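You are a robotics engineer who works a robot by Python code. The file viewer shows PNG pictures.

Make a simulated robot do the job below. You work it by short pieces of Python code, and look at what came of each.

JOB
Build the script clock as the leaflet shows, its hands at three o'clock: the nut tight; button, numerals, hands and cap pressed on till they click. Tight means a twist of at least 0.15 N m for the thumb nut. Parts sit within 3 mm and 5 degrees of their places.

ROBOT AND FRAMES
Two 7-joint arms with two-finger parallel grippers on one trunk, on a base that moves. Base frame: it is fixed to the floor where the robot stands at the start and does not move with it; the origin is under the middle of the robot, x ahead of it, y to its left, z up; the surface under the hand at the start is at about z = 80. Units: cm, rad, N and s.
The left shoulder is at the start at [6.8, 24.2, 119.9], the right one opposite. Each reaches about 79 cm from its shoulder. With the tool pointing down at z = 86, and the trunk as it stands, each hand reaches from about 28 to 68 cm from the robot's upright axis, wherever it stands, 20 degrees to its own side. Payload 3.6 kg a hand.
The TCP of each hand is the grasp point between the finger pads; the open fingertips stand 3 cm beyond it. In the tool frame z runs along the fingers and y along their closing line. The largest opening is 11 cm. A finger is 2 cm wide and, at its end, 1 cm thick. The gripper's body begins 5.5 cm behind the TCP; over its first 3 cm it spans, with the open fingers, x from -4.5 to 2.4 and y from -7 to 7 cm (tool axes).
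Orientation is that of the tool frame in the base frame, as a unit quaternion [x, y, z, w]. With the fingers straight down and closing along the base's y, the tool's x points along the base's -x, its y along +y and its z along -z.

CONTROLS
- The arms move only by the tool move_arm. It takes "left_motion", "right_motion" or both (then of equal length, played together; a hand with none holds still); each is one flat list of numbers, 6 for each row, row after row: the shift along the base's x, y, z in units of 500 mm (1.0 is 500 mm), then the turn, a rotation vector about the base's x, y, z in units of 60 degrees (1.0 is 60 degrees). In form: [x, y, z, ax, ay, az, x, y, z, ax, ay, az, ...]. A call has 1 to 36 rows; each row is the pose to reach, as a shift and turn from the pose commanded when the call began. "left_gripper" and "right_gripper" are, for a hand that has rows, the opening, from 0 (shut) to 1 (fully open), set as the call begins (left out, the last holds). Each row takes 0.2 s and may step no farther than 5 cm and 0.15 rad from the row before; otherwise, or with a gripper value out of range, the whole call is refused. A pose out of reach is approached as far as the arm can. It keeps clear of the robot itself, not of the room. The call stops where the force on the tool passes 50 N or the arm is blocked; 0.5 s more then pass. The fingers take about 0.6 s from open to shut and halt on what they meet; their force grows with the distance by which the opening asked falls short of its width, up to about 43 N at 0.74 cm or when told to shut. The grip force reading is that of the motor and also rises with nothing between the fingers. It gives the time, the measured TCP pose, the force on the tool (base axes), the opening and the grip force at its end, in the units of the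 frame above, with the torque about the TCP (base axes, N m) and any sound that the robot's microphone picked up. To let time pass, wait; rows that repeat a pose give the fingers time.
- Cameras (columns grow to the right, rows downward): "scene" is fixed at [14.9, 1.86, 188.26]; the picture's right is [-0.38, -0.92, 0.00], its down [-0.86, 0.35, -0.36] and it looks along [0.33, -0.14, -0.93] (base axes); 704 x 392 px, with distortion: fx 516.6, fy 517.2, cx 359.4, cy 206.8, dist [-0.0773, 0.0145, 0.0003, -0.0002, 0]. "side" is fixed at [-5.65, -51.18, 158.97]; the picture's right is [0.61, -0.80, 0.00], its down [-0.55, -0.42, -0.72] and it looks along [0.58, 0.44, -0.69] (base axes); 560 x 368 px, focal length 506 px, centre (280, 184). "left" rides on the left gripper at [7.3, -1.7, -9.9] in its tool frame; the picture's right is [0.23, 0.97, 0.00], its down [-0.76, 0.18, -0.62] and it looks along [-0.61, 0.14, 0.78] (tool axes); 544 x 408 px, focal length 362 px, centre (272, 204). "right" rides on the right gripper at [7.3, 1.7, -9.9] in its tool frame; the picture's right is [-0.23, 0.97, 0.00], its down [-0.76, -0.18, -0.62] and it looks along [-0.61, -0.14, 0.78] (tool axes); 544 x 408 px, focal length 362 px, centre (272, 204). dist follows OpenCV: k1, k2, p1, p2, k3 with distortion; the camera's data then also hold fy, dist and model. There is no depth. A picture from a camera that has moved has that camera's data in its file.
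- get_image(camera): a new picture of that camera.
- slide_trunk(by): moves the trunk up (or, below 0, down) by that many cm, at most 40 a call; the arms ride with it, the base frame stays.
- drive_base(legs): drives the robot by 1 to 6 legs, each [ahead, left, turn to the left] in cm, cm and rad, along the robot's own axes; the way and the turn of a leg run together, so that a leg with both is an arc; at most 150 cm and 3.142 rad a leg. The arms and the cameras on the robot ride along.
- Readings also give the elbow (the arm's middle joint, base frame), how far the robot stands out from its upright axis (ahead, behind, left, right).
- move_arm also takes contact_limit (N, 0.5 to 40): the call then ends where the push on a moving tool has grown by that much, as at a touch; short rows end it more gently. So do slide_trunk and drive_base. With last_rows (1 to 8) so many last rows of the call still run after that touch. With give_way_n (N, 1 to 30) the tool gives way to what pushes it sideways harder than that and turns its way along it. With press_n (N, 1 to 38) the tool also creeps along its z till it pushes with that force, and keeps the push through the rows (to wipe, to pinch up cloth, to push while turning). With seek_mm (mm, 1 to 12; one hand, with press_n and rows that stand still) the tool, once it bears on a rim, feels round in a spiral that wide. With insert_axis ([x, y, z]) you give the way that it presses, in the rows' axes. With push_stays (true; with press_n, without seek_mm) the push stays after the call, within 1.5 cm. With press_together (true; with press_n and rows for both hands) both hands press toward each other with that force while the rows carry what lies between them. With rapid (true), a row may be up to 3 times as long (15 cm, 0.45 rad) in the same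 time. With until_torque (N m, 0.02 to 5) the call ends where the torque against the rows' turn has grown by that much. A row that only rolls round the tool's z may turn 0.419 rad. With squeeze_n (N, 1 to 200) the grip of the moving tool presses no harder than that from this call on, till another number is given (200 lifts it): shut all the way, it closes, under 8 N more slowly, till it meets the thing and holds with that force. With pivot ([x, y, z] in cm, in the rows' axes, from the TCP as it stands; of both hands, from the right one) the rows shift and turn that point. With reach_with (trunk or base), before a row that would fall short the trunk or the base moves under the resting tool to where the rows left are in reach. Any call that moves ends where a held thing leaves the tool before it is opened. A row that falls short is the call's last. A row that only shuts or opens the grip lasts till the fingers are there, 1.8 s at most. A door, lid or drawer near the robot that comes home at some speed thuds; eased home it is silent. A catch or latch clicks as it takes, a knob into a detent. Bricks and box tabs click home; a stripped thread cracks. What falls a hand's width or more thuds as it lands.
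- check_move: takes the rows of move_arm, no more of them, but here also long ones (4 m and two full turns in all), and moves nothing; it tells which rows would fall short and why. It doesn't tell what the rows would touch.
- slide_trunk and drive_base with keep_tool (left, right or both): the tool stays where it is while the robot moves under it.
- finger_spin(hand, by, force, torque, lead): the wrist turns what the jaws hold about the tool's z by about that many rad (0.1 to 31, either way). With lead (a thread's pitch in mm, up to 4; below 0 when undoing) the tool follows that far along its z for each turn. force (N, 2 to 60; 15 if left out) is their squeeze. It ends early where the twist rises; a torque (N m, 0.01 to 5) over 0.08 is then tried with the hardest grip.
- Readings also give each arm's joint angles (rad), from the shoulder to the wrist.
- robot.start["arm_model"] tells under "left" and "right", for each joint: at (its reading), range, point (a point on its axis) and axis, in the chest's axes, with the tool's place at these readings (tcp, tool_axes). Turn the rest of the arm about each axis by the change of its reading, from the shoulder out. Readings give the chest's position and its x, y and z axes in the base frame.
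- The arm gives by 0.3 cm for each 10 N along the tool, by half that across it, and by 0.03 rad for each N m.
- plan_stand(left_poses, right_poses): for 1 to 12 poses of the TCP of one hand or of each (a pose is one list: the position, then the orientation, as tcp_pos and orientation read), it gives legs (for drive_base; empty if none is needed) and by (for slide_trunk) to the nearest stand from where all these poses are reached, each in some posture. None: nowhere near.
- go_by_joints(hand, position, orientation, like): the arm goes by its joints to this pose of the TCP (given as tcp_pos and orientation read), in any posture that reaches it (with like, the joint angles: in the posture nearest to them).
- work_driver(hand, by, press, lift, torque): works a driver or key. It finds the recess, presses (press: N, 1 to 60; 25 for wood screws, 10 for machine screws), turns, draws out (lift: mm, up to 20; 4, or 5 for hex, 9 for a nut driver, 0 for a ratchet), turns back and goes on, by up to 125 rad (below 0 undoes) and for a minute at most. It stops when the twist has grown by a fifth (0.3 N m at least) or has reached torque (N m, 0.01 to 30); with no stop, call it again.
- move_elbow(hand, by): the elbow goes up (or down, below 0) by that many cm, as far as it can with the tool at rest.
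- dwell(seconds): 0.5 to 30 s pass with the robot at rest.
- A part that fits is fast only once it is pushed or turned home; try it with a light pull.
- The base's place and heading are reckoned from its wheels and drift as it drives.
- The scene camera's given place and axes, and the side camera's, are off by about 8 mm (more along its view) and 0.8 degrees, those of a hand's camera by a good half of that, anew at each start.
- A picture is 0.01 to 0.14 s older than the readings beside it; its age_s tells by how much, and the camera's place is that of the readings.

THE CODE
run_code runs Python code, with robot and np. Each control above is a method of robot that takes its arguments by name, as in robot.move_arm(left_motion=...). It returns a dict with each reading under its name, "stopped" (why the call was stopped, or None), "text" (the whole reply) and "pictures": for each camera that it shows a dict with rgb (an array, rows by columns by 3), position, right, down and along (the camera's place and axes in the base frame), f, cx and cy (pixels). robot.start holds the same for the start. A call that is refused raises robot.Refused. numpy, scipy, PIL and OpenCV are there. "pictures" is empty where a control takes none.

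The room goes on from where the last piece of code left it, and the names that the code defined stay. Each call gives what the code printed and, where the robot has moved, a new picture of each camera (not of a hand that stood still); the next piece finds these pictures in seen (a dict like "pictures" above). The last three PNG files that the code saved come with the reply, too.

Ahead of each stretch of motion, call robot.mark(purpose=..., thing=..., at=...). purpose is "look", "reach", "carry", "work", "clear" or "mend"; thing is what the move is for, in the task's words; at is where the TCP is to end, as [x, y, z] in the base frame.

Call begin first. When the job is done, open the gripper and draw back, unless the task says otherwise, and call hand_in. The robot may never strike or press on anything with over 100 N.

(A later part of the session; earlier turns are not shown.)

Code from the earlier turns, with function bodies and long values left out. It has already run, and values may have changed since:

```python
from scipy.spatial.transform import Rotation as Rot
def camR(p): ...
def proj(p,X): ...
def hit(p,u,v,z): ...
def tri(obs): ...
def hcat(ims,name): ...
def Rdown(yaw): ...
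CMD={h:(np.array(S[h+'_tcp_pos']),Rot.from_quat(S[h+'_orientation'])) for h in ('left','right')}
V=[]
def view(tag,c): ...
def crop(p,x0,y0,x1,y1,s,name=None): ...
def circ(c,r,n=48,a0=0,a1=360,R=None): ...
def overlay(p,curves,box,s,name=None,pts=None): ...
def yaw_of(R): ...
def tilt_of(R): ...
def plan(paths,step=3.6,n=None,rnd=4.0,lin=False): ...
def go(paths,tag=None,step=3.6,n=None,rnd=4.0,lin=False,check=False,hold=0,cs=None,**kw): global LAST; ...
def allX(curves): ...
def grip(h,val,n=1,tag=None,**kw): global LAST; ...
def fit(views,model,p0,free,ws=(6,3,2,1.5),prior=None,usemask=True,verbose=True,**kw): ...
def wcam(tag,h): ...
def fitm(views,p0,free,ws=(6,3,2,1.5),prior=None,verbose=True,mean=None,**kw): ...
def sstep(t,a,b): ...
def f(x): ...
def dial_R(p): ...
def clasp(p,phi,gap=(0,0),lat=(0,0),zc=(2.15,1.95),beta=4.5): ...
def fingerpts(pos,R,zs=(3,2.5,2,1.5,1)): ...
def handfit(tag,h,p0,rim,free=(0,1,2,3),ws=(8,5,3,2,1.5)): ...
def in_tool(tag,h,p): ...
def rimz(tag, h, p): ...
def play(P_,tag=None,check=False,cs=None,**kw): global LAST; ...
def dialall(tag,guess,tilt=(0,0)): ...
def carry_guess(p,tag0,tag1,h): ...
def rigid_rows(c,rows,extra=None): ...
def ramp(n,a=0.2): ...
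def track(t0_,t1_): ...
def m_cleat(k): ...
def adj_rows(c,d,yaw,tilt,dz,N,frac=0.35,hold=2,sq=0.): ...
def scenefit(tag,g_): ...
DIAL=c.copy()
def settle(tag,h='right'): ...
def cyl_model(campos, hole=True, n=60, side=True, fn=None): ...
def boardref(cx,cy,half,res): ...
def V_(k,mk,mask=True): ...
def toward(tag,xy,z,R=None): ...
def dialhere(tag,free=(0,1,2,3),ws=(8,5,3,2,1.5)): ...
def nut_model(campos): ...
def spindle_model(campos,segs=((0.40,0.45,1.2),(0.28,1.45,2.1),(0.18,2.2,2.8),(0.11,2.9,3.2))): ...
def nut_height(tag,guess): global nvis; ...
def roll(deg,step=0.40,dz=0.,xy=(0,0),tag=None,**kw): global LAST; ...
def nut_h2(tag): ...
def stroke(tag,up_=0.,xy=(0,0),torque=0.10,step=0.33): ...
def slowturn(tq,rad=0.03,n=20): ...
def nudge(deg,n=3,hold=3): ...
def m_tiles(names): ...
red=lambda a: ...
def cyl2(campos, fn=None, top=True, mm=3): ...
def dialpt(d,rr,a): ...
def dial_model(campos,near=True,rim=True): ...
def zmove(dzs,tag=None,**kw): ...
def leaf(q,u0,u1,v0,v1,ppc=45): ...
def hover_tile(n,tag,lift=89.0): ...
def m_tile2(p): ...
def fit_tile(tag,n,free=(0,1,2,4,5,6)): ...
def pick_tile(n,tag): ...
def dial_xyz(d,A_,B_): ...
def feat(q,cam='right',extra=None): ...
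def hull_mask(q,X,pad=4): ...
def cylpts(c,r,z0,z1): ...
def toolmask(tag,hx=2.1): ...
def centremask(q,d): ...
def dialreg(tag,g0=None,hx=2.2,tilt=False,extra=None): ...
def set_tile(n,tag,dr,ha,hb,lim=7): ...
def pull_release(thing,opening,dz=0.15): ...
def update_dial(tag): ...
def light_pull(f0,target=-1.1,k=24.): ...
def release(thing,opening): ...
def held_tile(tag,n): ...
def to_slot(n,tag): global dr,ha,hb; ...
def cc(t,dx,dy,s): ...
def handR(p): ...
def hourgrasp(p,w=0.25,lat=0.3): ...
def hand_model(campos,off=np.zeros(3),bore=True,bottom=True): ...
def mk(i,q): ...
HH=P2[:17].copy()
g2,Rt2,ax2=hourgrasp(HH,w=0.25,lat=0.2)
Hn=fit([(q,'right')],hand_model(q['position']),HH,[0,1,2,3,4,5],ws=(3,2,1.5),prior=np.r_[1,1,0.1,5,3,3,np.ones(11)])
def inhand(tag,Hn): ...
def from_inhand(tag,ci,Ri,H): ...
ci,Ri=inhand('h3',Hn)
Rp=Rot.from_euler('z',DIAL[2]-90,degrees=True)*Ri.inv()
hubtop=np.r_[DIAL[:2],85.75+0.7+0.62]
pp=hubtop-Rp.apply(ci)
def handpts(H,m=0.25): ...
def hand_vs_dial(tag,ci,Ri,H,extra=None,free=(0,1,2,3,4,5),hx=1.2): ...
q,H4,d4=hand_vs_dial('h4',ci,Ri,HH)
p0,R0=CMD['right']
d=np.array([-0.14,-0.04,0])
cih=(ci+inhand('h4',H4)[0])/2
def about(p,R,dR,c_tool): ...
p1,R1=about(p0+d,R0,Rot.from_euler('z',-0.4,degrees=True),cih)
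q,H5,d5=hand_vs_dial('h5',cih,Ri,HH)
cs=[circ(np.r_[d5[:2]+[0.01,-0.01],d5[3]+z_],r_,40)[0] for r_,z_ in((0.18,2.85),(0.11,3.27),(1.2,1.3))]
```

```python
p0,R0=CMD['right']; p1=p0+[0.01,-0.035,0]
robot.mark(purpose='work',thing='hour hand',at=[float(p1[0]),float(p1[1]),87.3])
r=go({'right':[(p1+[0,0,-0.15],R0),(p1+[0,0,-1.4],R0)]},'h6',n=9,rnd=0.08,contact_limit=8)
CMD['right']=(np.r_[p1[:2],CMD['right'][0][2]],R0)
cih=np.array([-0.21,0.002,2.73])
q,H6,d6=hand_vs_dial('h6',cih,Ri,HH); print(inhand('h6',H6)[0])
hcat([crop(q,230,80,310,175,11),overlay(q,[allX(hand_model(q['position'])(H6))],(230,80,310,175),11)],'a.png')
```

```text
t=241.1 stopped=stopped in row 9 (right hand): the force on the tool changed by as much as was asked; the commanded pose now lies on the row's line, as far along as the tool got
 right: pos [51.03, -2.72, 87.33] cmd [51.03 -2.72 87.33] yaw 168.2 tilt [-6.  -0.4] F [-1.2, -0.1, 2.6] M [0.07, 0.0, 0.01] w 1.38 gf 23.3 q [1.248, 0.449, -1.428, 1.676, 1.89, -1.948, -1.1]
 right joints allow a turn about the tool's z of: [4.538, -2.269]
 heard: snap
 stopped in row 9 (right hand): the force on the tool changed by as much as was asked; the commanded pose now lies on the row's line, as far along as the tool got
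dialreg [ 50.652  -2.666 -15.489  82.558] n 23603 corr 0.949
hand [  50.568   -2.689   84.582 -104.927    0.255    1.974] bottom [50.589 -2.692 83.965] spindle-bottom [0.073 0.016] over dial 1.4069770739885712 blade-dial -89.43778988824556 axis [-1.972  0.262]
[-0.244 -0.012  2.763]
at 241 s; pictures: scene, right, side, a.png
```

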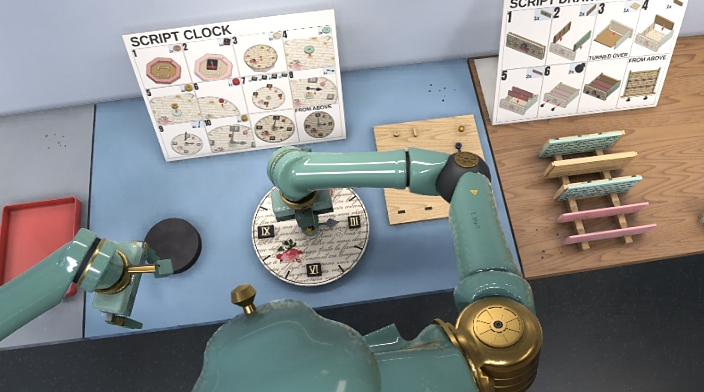

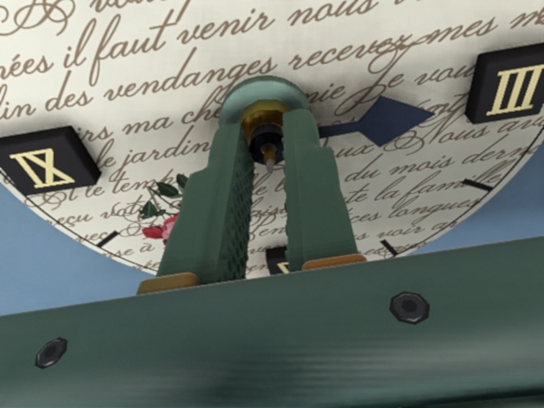

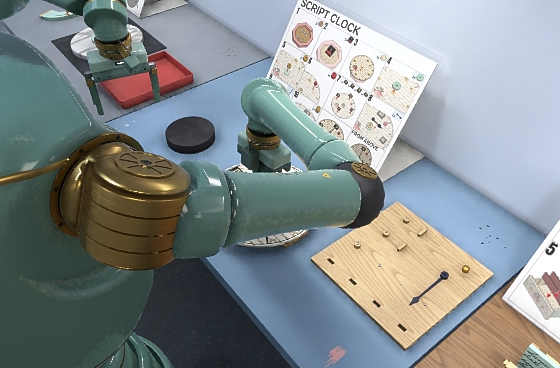

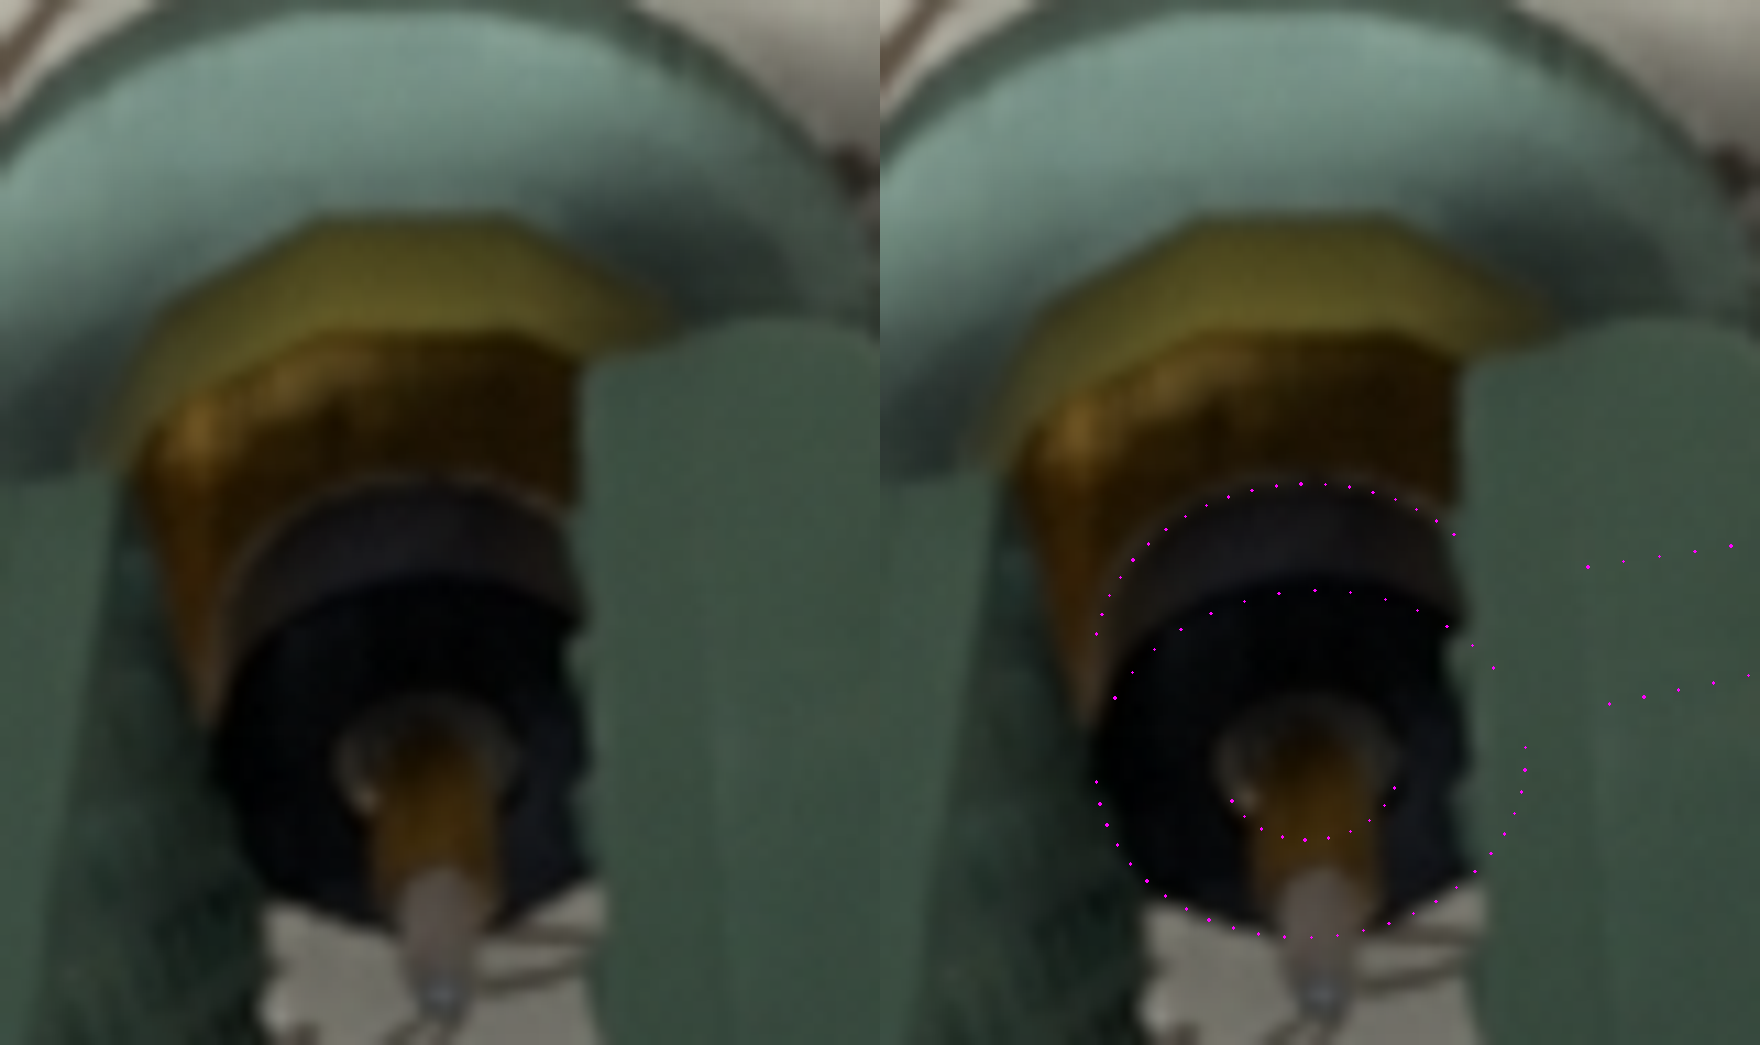

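```python
ok=light_pull(r['right_contact_force'][2],k=34.); print('held',ok)
MP=np.array([[56.8,-41.1,81.6],[47.1,-38.85,81.0]])
cand=[]
for t in list(SNAP.keys()) if 'SNAP' in globals() else []: pass
```

```text
dz 0.109 F [0.5, -0.4, -1.3] []
held True
at 242 s; pictures: scene, side
```

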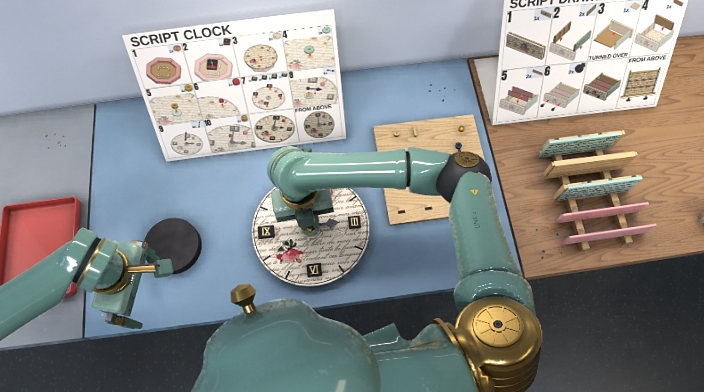

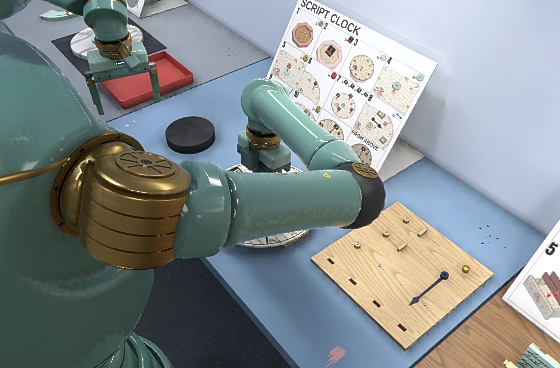

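```python
seenT=[]
for v in V:
    if v['cam']=='right' and v['tag'] not in seenT:
        seenT.append(v['tag'])
        try: q=wcam(v['tag'],'right')
        except Exception as e: continue
        X=np.r_[MP,[[60.45,-43.65,81.5]]]; uv=proj(q,X); dep=(X-q['position'])@camR(q)[2]
        ins=(uv[:,0]>0)&(uv[:,0]<544)&(uv[:,1]>0)&(uv[:,1]<300)&(dep>0)
        if ins.any(): print(v['tag'],q['position'].round(1),uv.round(0).tolist(),ins)
```

```text
start [ 32.1 -42.4 123.7] [[326.0, 148.0], [334.0, 70.0], [311.0, 174.0]] [ True  True  True]
drv [ 39.  -35.6 123.7] [[265.0, 110.0], [263.0, 20.0], [252.0, 140.0]] [ True  True  True]
m1 [ 27.4 -35.   99.5] [[172.0, 331.0], [196.0, 252.0], [148.0, 350.0]] [False  True False]
y1 [ 39.4 -45.6  95. ] [[7.0, 224.0], [196.0, 178.0], [-86.0, 213.0]] [ True  True False]
y1g [ 39.4 -45.6  93.2] [[-18.0, 251.0], [187.0, 202.0], [-121.0, 239.0]] [False  True False]
u1 [ 41.  -39.8  95. ] [[-94.0, 117.0], [139.0, 48.0], [-213.0, 102.0]] [False  True False]
u1g [ 41.  -39.7  93.1] [[-140.0, 137.0], [120.0, 61.0], [-275.0, 120.0]] [False  True False]
at 242 s; pictures: none, as the robot has not moved
```

```python
qy=wcam('y1','right'); qu=wcam('u1','right'); qd=wcam('drv','right'); qs_=wcam('start','right')
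crop(qy,0,150,230,260,8,'a.png')
hcat([crop(qd,230,0,300,160,6),crop(qs_,290,50,360,210,6),crop(qu,0,20,160,110,6)],'b.png')
sdp=seen['side']; scp=view('h1','scene')['p']
hcat([crop(sdp,395,255,485,315,10),crop(seen['scene'],435,115,495,200,7)],'c.png')
```

```text
at 242 s; pictures: a.png, b.png, c.png
```

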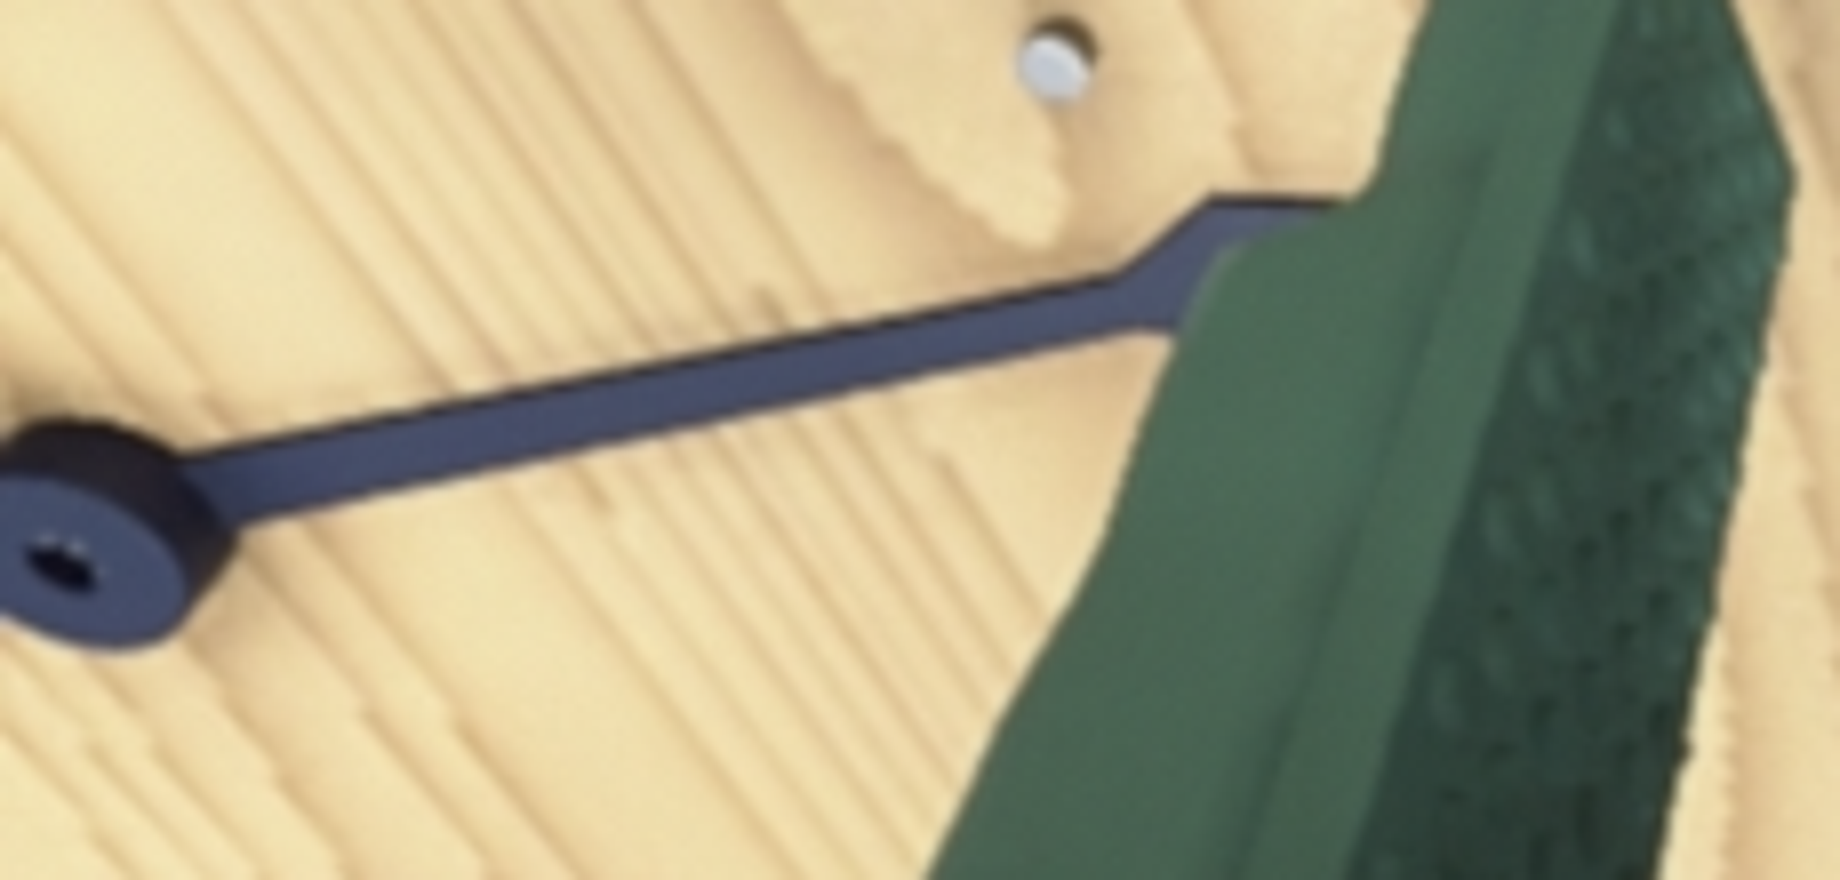

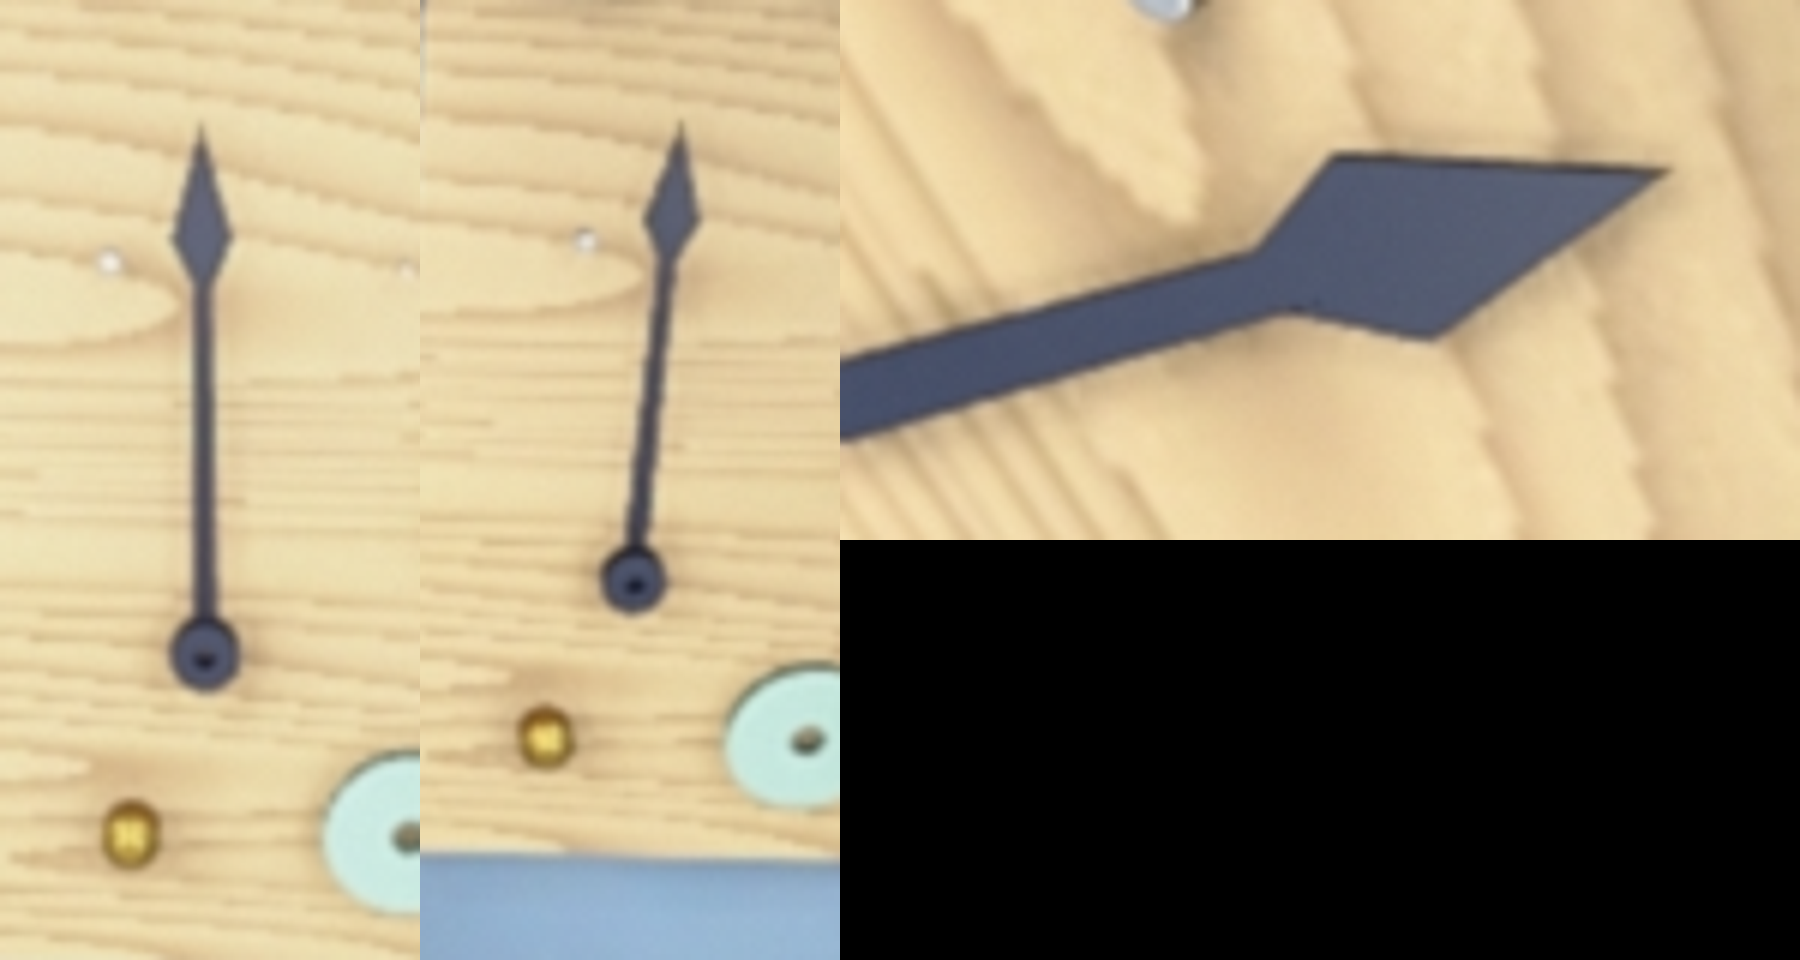

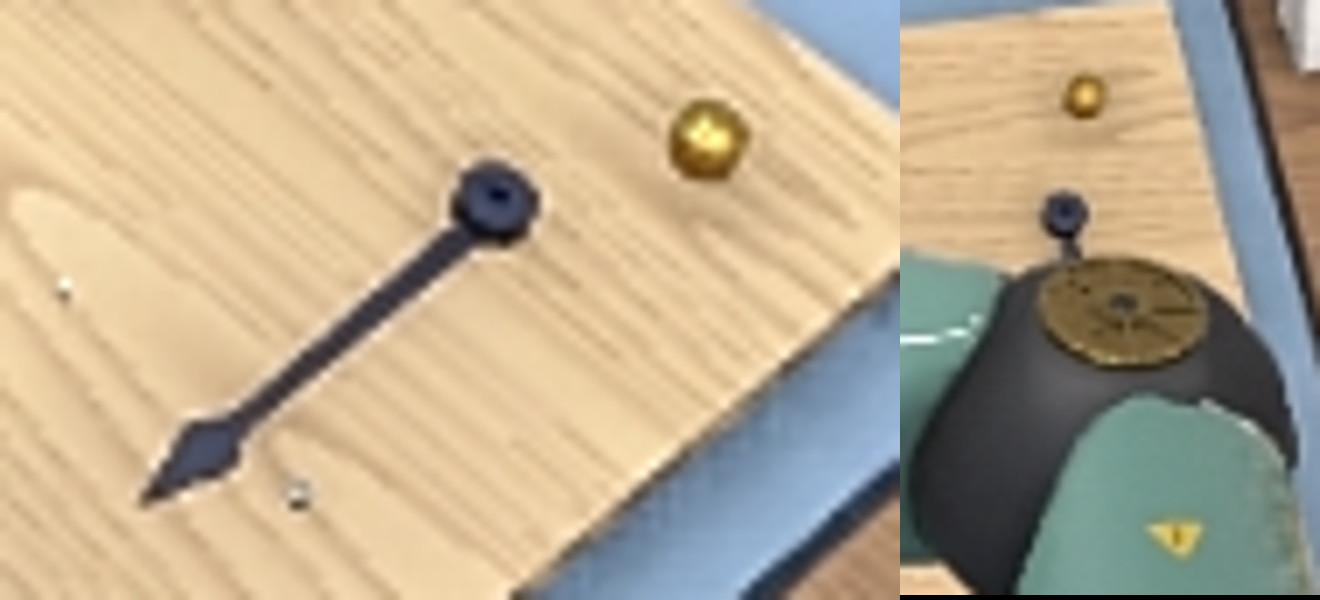

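```python
print('hub',tri([(qy,60/8,150+562/8),(qd,230+205/6,659/6),(qs_,290+(634-420)/6,50+583/6)]))
print('tip',tri([(qu,(1670-840)/6,20+172/6),(qd,230+201/6,120/6),(qs_,290+(682-420)/6,50+120/6)]))
print('corner',tri([(qy,1212/8,150+203/8),(qu,(1335-840)/6,20+158/6),(qd,230+170/6,237/6),(qs_,290+(643-420)/6,50+218/6)]))
hb_=hit(qy,60/8,150+562/8,81.47); tp_=hit(qu,(1670-840)/6,20+172/6,81.0); print(hb_,tp_,np.linalg.norm((tp_-hb_)[:2]),hit(qy,1212/8,150+203/8,81.0),hit(qy,1125/8,150+283/8,81.0))
dv=tp_-hb_
M0=np.array([*hb_,np.degrees(np.arctan2(dv[1],dv[0])),0,0,0.72,0.6,0.2,0.45,0.1,0.17,6.9,7.8,0.68,9.9,0.26])
tags=['y1','u1','y1g','drv','start']; qs=[wcam(t,'right') for t in tags]
def mk(i,q): return lambda p: hand_model(q['position'],p[17+3*i:20+3*i],bore=(i==0))(p)
P=np.r_[M0,np.zeros(15)]; pri=np.r_[[1,1,0.1,5,3,2],[.05,.1,.1,.1,.03,.05,.5,.5,.2,.5,.1],[0.001]*3,[0.08]*6,[0.15]*6]
P3=fitm([(q,'right',mk(i,q),True) for i,q in enumerate(qs)],P,list(range(32)),ws=(4,3,2,1.5),prior=pri)
overlay(qy,[allX(mk(0,qy)(P3))],(0,150,230,260),8,'a.png')
```

```text
hub (array([ 56.851, -41.172,  81.341]), [array([0.7, 0.2]), array([-0.,  0.]), array([-0.1,  0.1])])
tip (array([ 47.081, -38.834,  81.096]), [array([ 0.2, -0.1]), array([-0.2,  0.3]), array([ 0.2, -0.2])])
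corner (array([ 48.903, -39.855,  80.937]), [array([0.6, 0.5]), array([ 0.3, -0.9]), array([0.1, 0.3]), array([-0.1,  0.1])])
[ 56.708 -41.237  81.47 ] [ 47.13  -38.829  81.   ] 9.8754799203804 [ 48.865 -39.916  81.   ] [ 49.694 -39.699  81.   ]
[ 56.797 -41.184  81.396 166.529   0.128  -0.181   0.712   0.595   0.215   0.465   0.134   0.19    7.155   7.956   0.583   9.929   0.268   0.
  -0.     -0.     -0.025   0.042   0.139  -0.009   0.037  -0.055   0.015   0.03    0.068   0.084   0.037  -0.   ] sd [0.065 0.017 0.052 0.044 0.107 0.555 0.004 0.01  0.008 0.014 0.011 0.004 0.028 0.029 0.004 0.039 0.005 0.001 0.001 0.001 0.039 0.022 0.056 0.034
 0.011 0.029 0.04  0.034 0.107 0.05  0.016 0.106] [(101, 0.08), (61, 0.08), (73, 0.03), (137, 0.11), (136, 0.13)]
at 242 s; pictures: a.png
```

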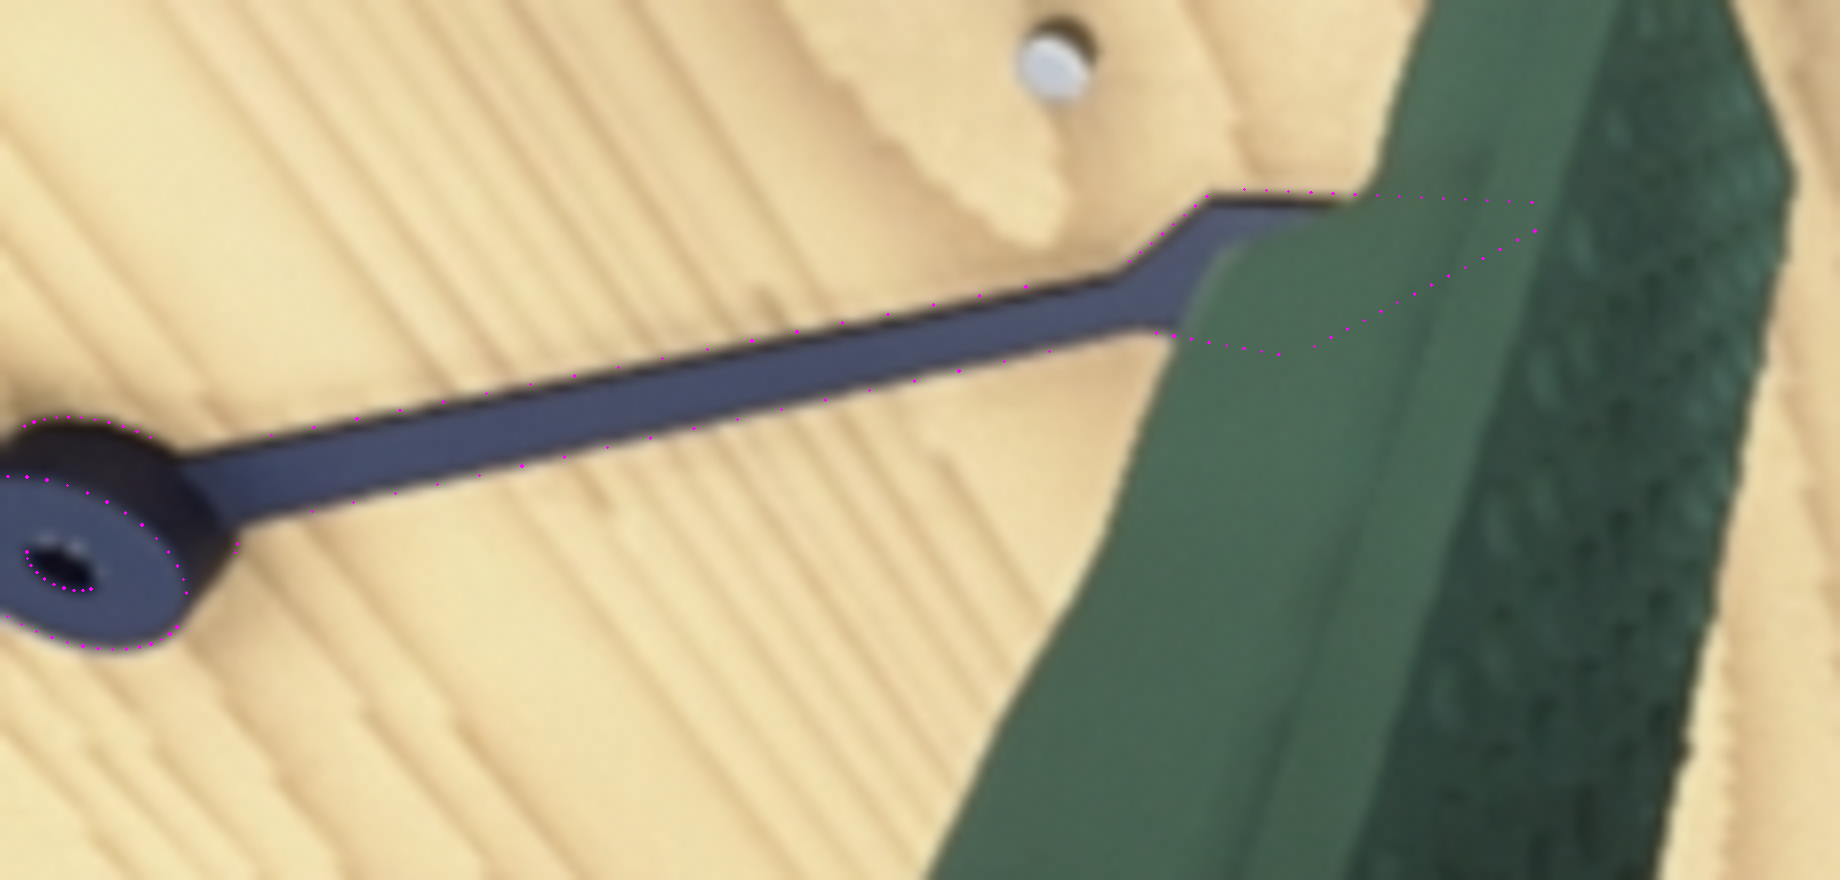

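```python
MH=P3[:17].copy(); MH[:3]=[56.78,-41.19,81.45]; MH[4:6]=0; MH[7]=0.6; MH[8]=0.2
release('hour hand',0.25)
Rm=Rdown(166.5); p0,R0=CMD['right']
robot.mark(purpose='reach',thing='minute hand',at=[56.78,-41.19,84.05])
r=go({'right':[((p0[0],p0[1],91.3),R0),((*MH[:2],89.5),Rm),((*MH[:2],85.5),Rm)]},'k1',rnd=2.0,check=True)
settle('k1'); q=wcam('k1','right')
M1=fit([(q,'right')],hand_model(q['position']),MH,[0,1,3],ws=(5,3,2,1.5)); M2=fit([(q,'right')],hand_model(q['position']),M1,[0,1,2,3],ws=(2,1.5))
overlay(q,[allX(hand_model(q['position'])(M1))],(190,80,350,280),5,'a.png')
```

```text
released w 2.78 []
t=246.7 stopped=None
 right: pos [56.86, -41.07, 85.46] cmd [ 56.78 -41.19  85.5 ] yaw 166.8 tilt [0.4 0.2] F [0.8, -0.3, -0.9] M [0.01, 0.0, -0.01] w 2.78 gf 0.0 q [1.051, 1.049, -1.101, 1.274, 1.799, -1.642, -2.244]
 right joints allow a turn about the tool's z of: [5.236, -0.698]
reading-cmd [ 0.04  0.06 -0.09] tilt [0.26 0.11]
[ 56.844 -41.159  81.45  166.694   0.      0.      0.712   0.6     0.2     0.465   0.134   0.19    7.155   7.956   0.583   9.929   0.268] sd [0.004 0.003 0.037] n 136 med 0.29
[ 56.857 -41.165  81.475 166.697   0.      0.      0.712   0.6     0.2     0.465   0.134   0.19    7.155   7.956   0.583   9.929   0.268] sd [0.008 0.005 0.016 0.036] n 135 med 0.28
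at 247 s; pictures: scene, right, side, a.png
```

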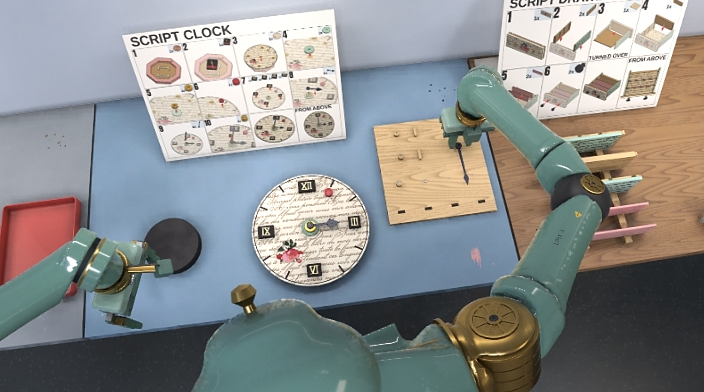

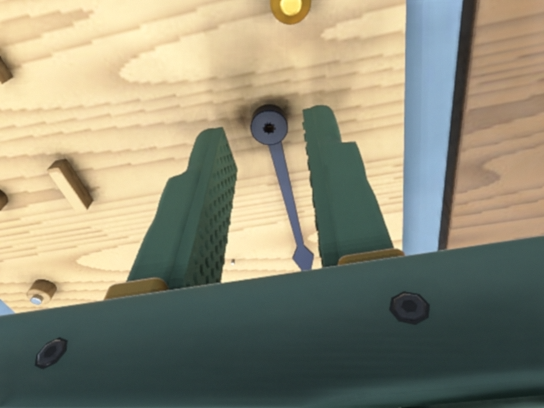

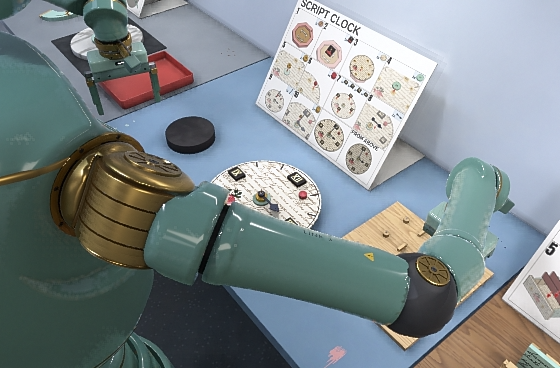

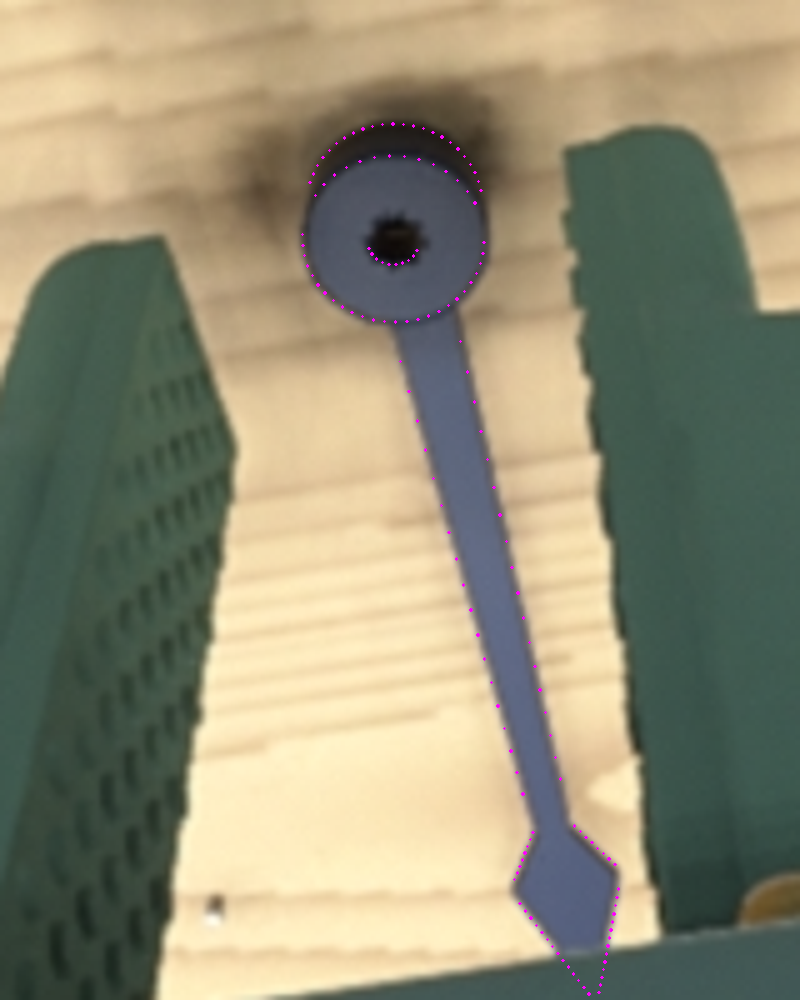

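```python
p=toward('k1',M1[:2],84.06); Rm=Rdown(166.5)
robot.mark(purpose='reach',thing='minute hand',at=[float(v) for v in p])
r=go({'right':[(p+[0,0,0.9],Rm),(p,Rm)]},n=3,rnd=0.3)
r=grip('right',0.0,tag='k2',squeeze_n=25)
q=wcam('k2','right'); pos,R=view('k2','right')['pose']
MH[11]=0.16
M1[11]=0.16
Mn=fit([(q,'right')],hand_model(q['position']),M1,[0,1,2,3,4,5],ws=(3,2,1.5),prior=np.r_[1,1,0.05,5,2,2,np.ones(11)])
cim,Rim=inhand('k2',Mn); print('hub top in tool',cim,'axis',np.degrees(Rim.apply([0,0,1])),'blade',np.degrees(Rim.apply([1,0,0])))
overlay(q,[allX(hand_model(q['position'])(Mn))],(210,100,330,280),6,'a.png')
```

```text
t=247.6 stopped=None
 right: pos [56.87, -41.04, 83.93] cmd [ 56.82 -41.2   84.1 ] yaw 166.8 tilt [0.3 0.2] F [-0.6, 0.7, 0.5] M [-0.01, 0.08, -0.01] w 2.78 gf 0.1 q [1.03, 1.028, -1.1, 1.241, 1.775, -1.609, -2.271]
 right joints allow a turn about the tool's z of: [5.236, -0.698]
t=248.7 stopped=None
 right: pos [56.88, -41.03, 83.92] cmd [ 56.82 -41.2   84.1 ] yaw 166.7 tilt [ 0. -0.] F [-1.0, -0.2, 2.1] M [-0.05, 0.05, 0.03] w 1.38 gf 25.1 q [1.033, 1.025, -1.101, 1.237, 1.777, -1.614, -2.269]
 right joints allow a turn about the tool's z of: [5.236, -0.698]
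[ 56.89  -41.057  81.545 166.519   1.251  -1.24    0.712   0.6     0.2     0.465   0.134   0.16    7.155   7.956   0.583   9.929   0.268] sd [0.018 0.013 0.04  0.216 0.677 0.944] n 59 med 0.3
hub top in tool [ 0.023 -0.035  2.47 ] axis [ -1.182   1.187 -57.271] blade [-57.283  -0.226   1.177]
at 249 s; pictures: scene, right, side, a.png
```

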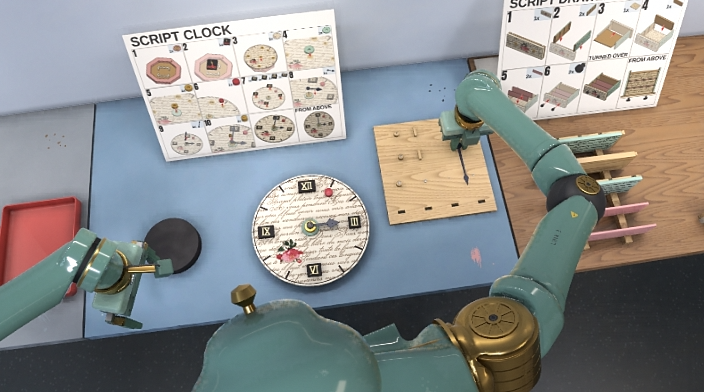

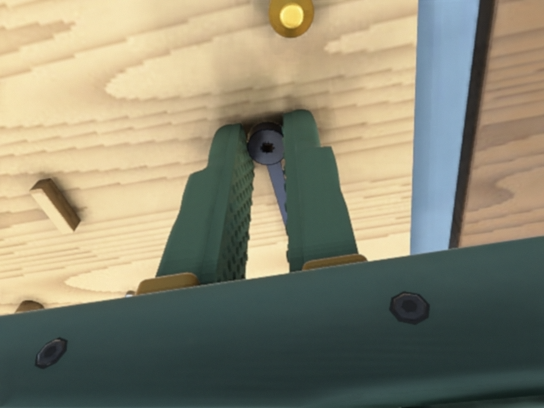

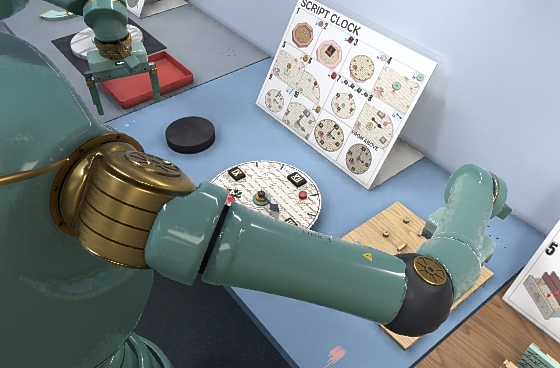

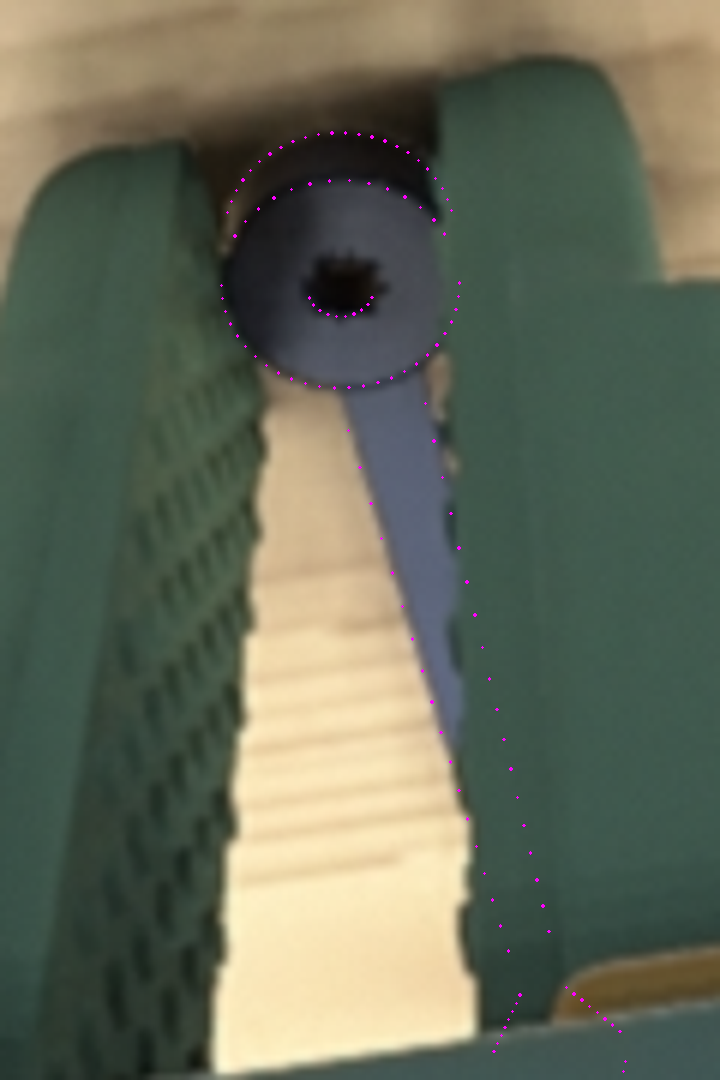

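```python
Mn=fit([(q,'right')],hand_model(q['position']),np.r_[Mn[:4],0,0,Mn[6:]],[0,1,2,3],ws=(2,1.5),prior=np.r_[1,1,0.05,5,2,2,np.ones(11)])
cim,Rim=inhand('k2',Mn); print(cim,np.degrees(Rim.apply([1,0,0])))
DIAL[:4]=[50.66,-2.70,-15.45,82.48]
p0,R0=CMD['right']; Rp=Rdown(-13.0); pp=np.r_[DIAL[:2],85.75+0.55+3.08]
robot.mark(purpose='carry',thing='minute hand',at=[float(pp[0]),float(pp[1]),87.8])
path=[((p0[0],p0[1],91.0),Rdown(162)),((53.5,-22,92.0),Rdown(76)),((pp[0],pp[1],91.7),Rdown(-11)),(pp,Rp)]
m=plan({'right':path},3.6,None,2.0); A=np.array(m['right_motion']).reshape(-1,6); print(len(A)); print(np.c_[A[:,:3]*50+p0,A[:,3:]*60].round(1)); print(robot.check_move(**m)['text'])
```

```text
[ 56.936 -41.086  81.646 166.531   0.      0.      0.712   0.6     0.2     0.465   0.134   0.16    7.155   7.956   0.583   9.929   0.268] sd [0.016 0.011 0.036 0.136] n 59 med 0.28
[ 0.074 -0.017  2.368] [-57.295  -0.215  -0.074]
36
[[  56.8  -41.2   84.3    0.     0.    -0.1]
 [  56.8  -41.2   84.9    0.     0.    -0.5]
 [  56.8  -41.2   85.9    0.     0.    -1.2]
 [  56.8  -41.2   87.4    0.     0.    -2.1]
 [  56.8  -41.2   89.2    0.     0.    -3.4]
 [  56.8  -40.9   90.7    0.     0.    -5.8]
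 [  56.6  -39.9   91.1    0.     0.   -10.5]
 [  56.4  -38.5   91.1    0.     0.   -16.4]
 [  56.1  -37.1   91.2    0.     0.   -23.1]
 [  55.8  -35.5   91.3    0.     0.   -30.1]
 [  55.6  -33.9   91.4    0.     0.   -37.2]
 [  55.3  -32.3   91.5    0.     0.   -44.3]
 [  55.   -30.7   91.5    0.     0.   -51.3]
 [  54.7  -29.2   91.6    0.     0.   -58.4]
 [  54.5  -27.6   91.7    0.     0.   -65.4]
 [  54.2  -26.    91.8    0.     0.   -72.5]
 [  53.9  -24.4   91.9    0.     0.   -79.6]
 [  53.6  -22.9   92.     0.     0.   -86.6]
 [  53.4  -21.3   92.     0.     0.   -93.7]
 [  53.2  -19.7   92.     0.     0.  -100.7]
 [  52.9  -18.2   91.9    0.     0.  -107.8]
 [  52.7  -16.6   91.9    0.     0.  -114.9]
 [  52.5  -15.    91.9    0.     0.  -121.9]
 [  52.2  -13.5   91.9    0.     0.  -129. ]
 [  52.   -11.9   91.8    0.     0.  -136. ]
 [  51.8  -10.3   91.8    0.     0.  -143.1]
 [  51.6   -8.8   91.8    0.     0.  -150.2]
 [  51.3   -7.3   91.8    0.     0.  -156.8]
 [  51.1   -6.    91.8    0.     0.  -162.7]
 [  51.    -4.8   91.7    0.     0.  -167.8]
 [  50.8   -3.9   91.7    0.     0.  -172.1]
 [  50.7   -3.1   91.7    0.     0.  -175.6]
 [  50.7   -2.7   91.1    0.     0.  -177.8]
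 [  50.7   -2.7   90.2    0.     0.  -178.8]
 [  50.7   -2.7   89.6    0.     0.  -179.3]
 [  50.7   -2.7   89.4    0.     0.  -179.5]]
every row is in reach
at 249 s; pictures: scene, side
```

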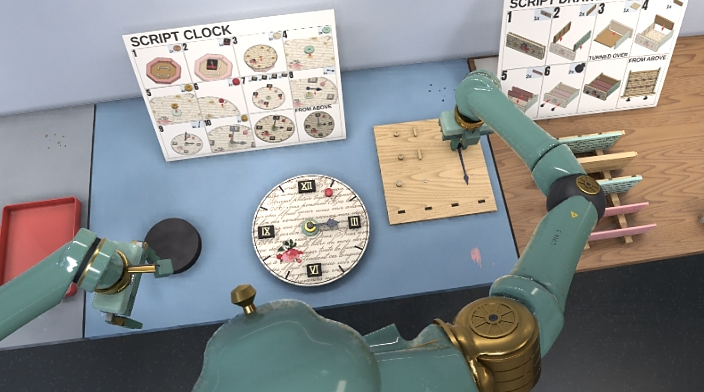

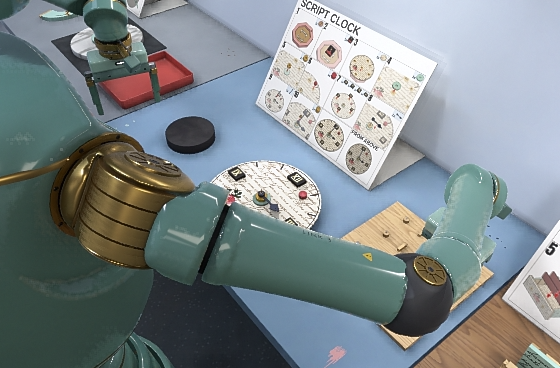

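```python
Rp=Rdown(-15.2); cim=np.array([0.035,-0.02,2.45]); pp=np.r_[DIAL[:2]-Rp.apply(cim)[:2],85.75+0.55+3.08]
path=[((p0[0],p0[1],91.0),Rdown(162)),((53.5,-22,92.0),Rdown(76)),((pp[0],pp[1],91.7),Rdown(-13)),(pp,Rp)]
r=go({'right':path},'k3',rnd=2.0,check=True)
settle('k3'); q=wcam('k3','right')
HOUR=HH.copy()
def hourmask(q,d=None):
    d=DIAL if d is None else d; H=HOUR.copy(); H[:6]=[d[0],d[1],d[3]+2.1,d[2]-89.5,0,0]; return hull_mask(q,handpts(H,0.4))
q,M3,d3=hand_vs_dial('k3',cim,Rim,MH,extra=hourmask,free=(0,1,3)); print(inhand('k3',M3)[0])
cs=[circ(np.r_[d3[:2]+[0.01,-0.01],d3[3]+z_],r_,40)[0] for r_,z_ in((0.28,2.1),(0.71,2.1),(0.18,2.85),(1.2,1.3))]
hcat([crop(q,225,60,315,190,8),overlay(q,cs+[allX(hand_model(q['position'])(M3))],(225,60,315,190),8)],'a.png')
```

```text
t=256.2 stopped=None
 right: pos [50.5, -2.75, 89.19] cmd [50.7  -2.69 89.38] yaw -14.9 tilt [-0.5 -0.2] F [0.5, -0.7, 0.1] M [-0.01, -0.01, -0.05] w 1.37 gf 25.0 q [1.44, 0.492, -1.639, 1.805, 1.841, -1.737, 2.129]
 right joints allow a turn about the tool's z of: [0.873, -5.236]
reading-cmd [-0.15 -0.06 -0.13] tilt [-0.47 -0.1 ]
dialreg [ 50.7    -2.746 -15.533  82.509] n 25481 corr 0.953
hand [ 50.56   -2.732  86.841 -15.335   0.358  -0.168] bottom [50.556 -2.733 86.241] spindle-bottom [ 0.154 -0.023] over dial 3.732098232326095 blade-dial 0.19775111426252678 axis [0.389 0.067]
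[ 0.019 -0.005  2.45 ]
at 256 s; pictures: scene, right, side, a.png
```

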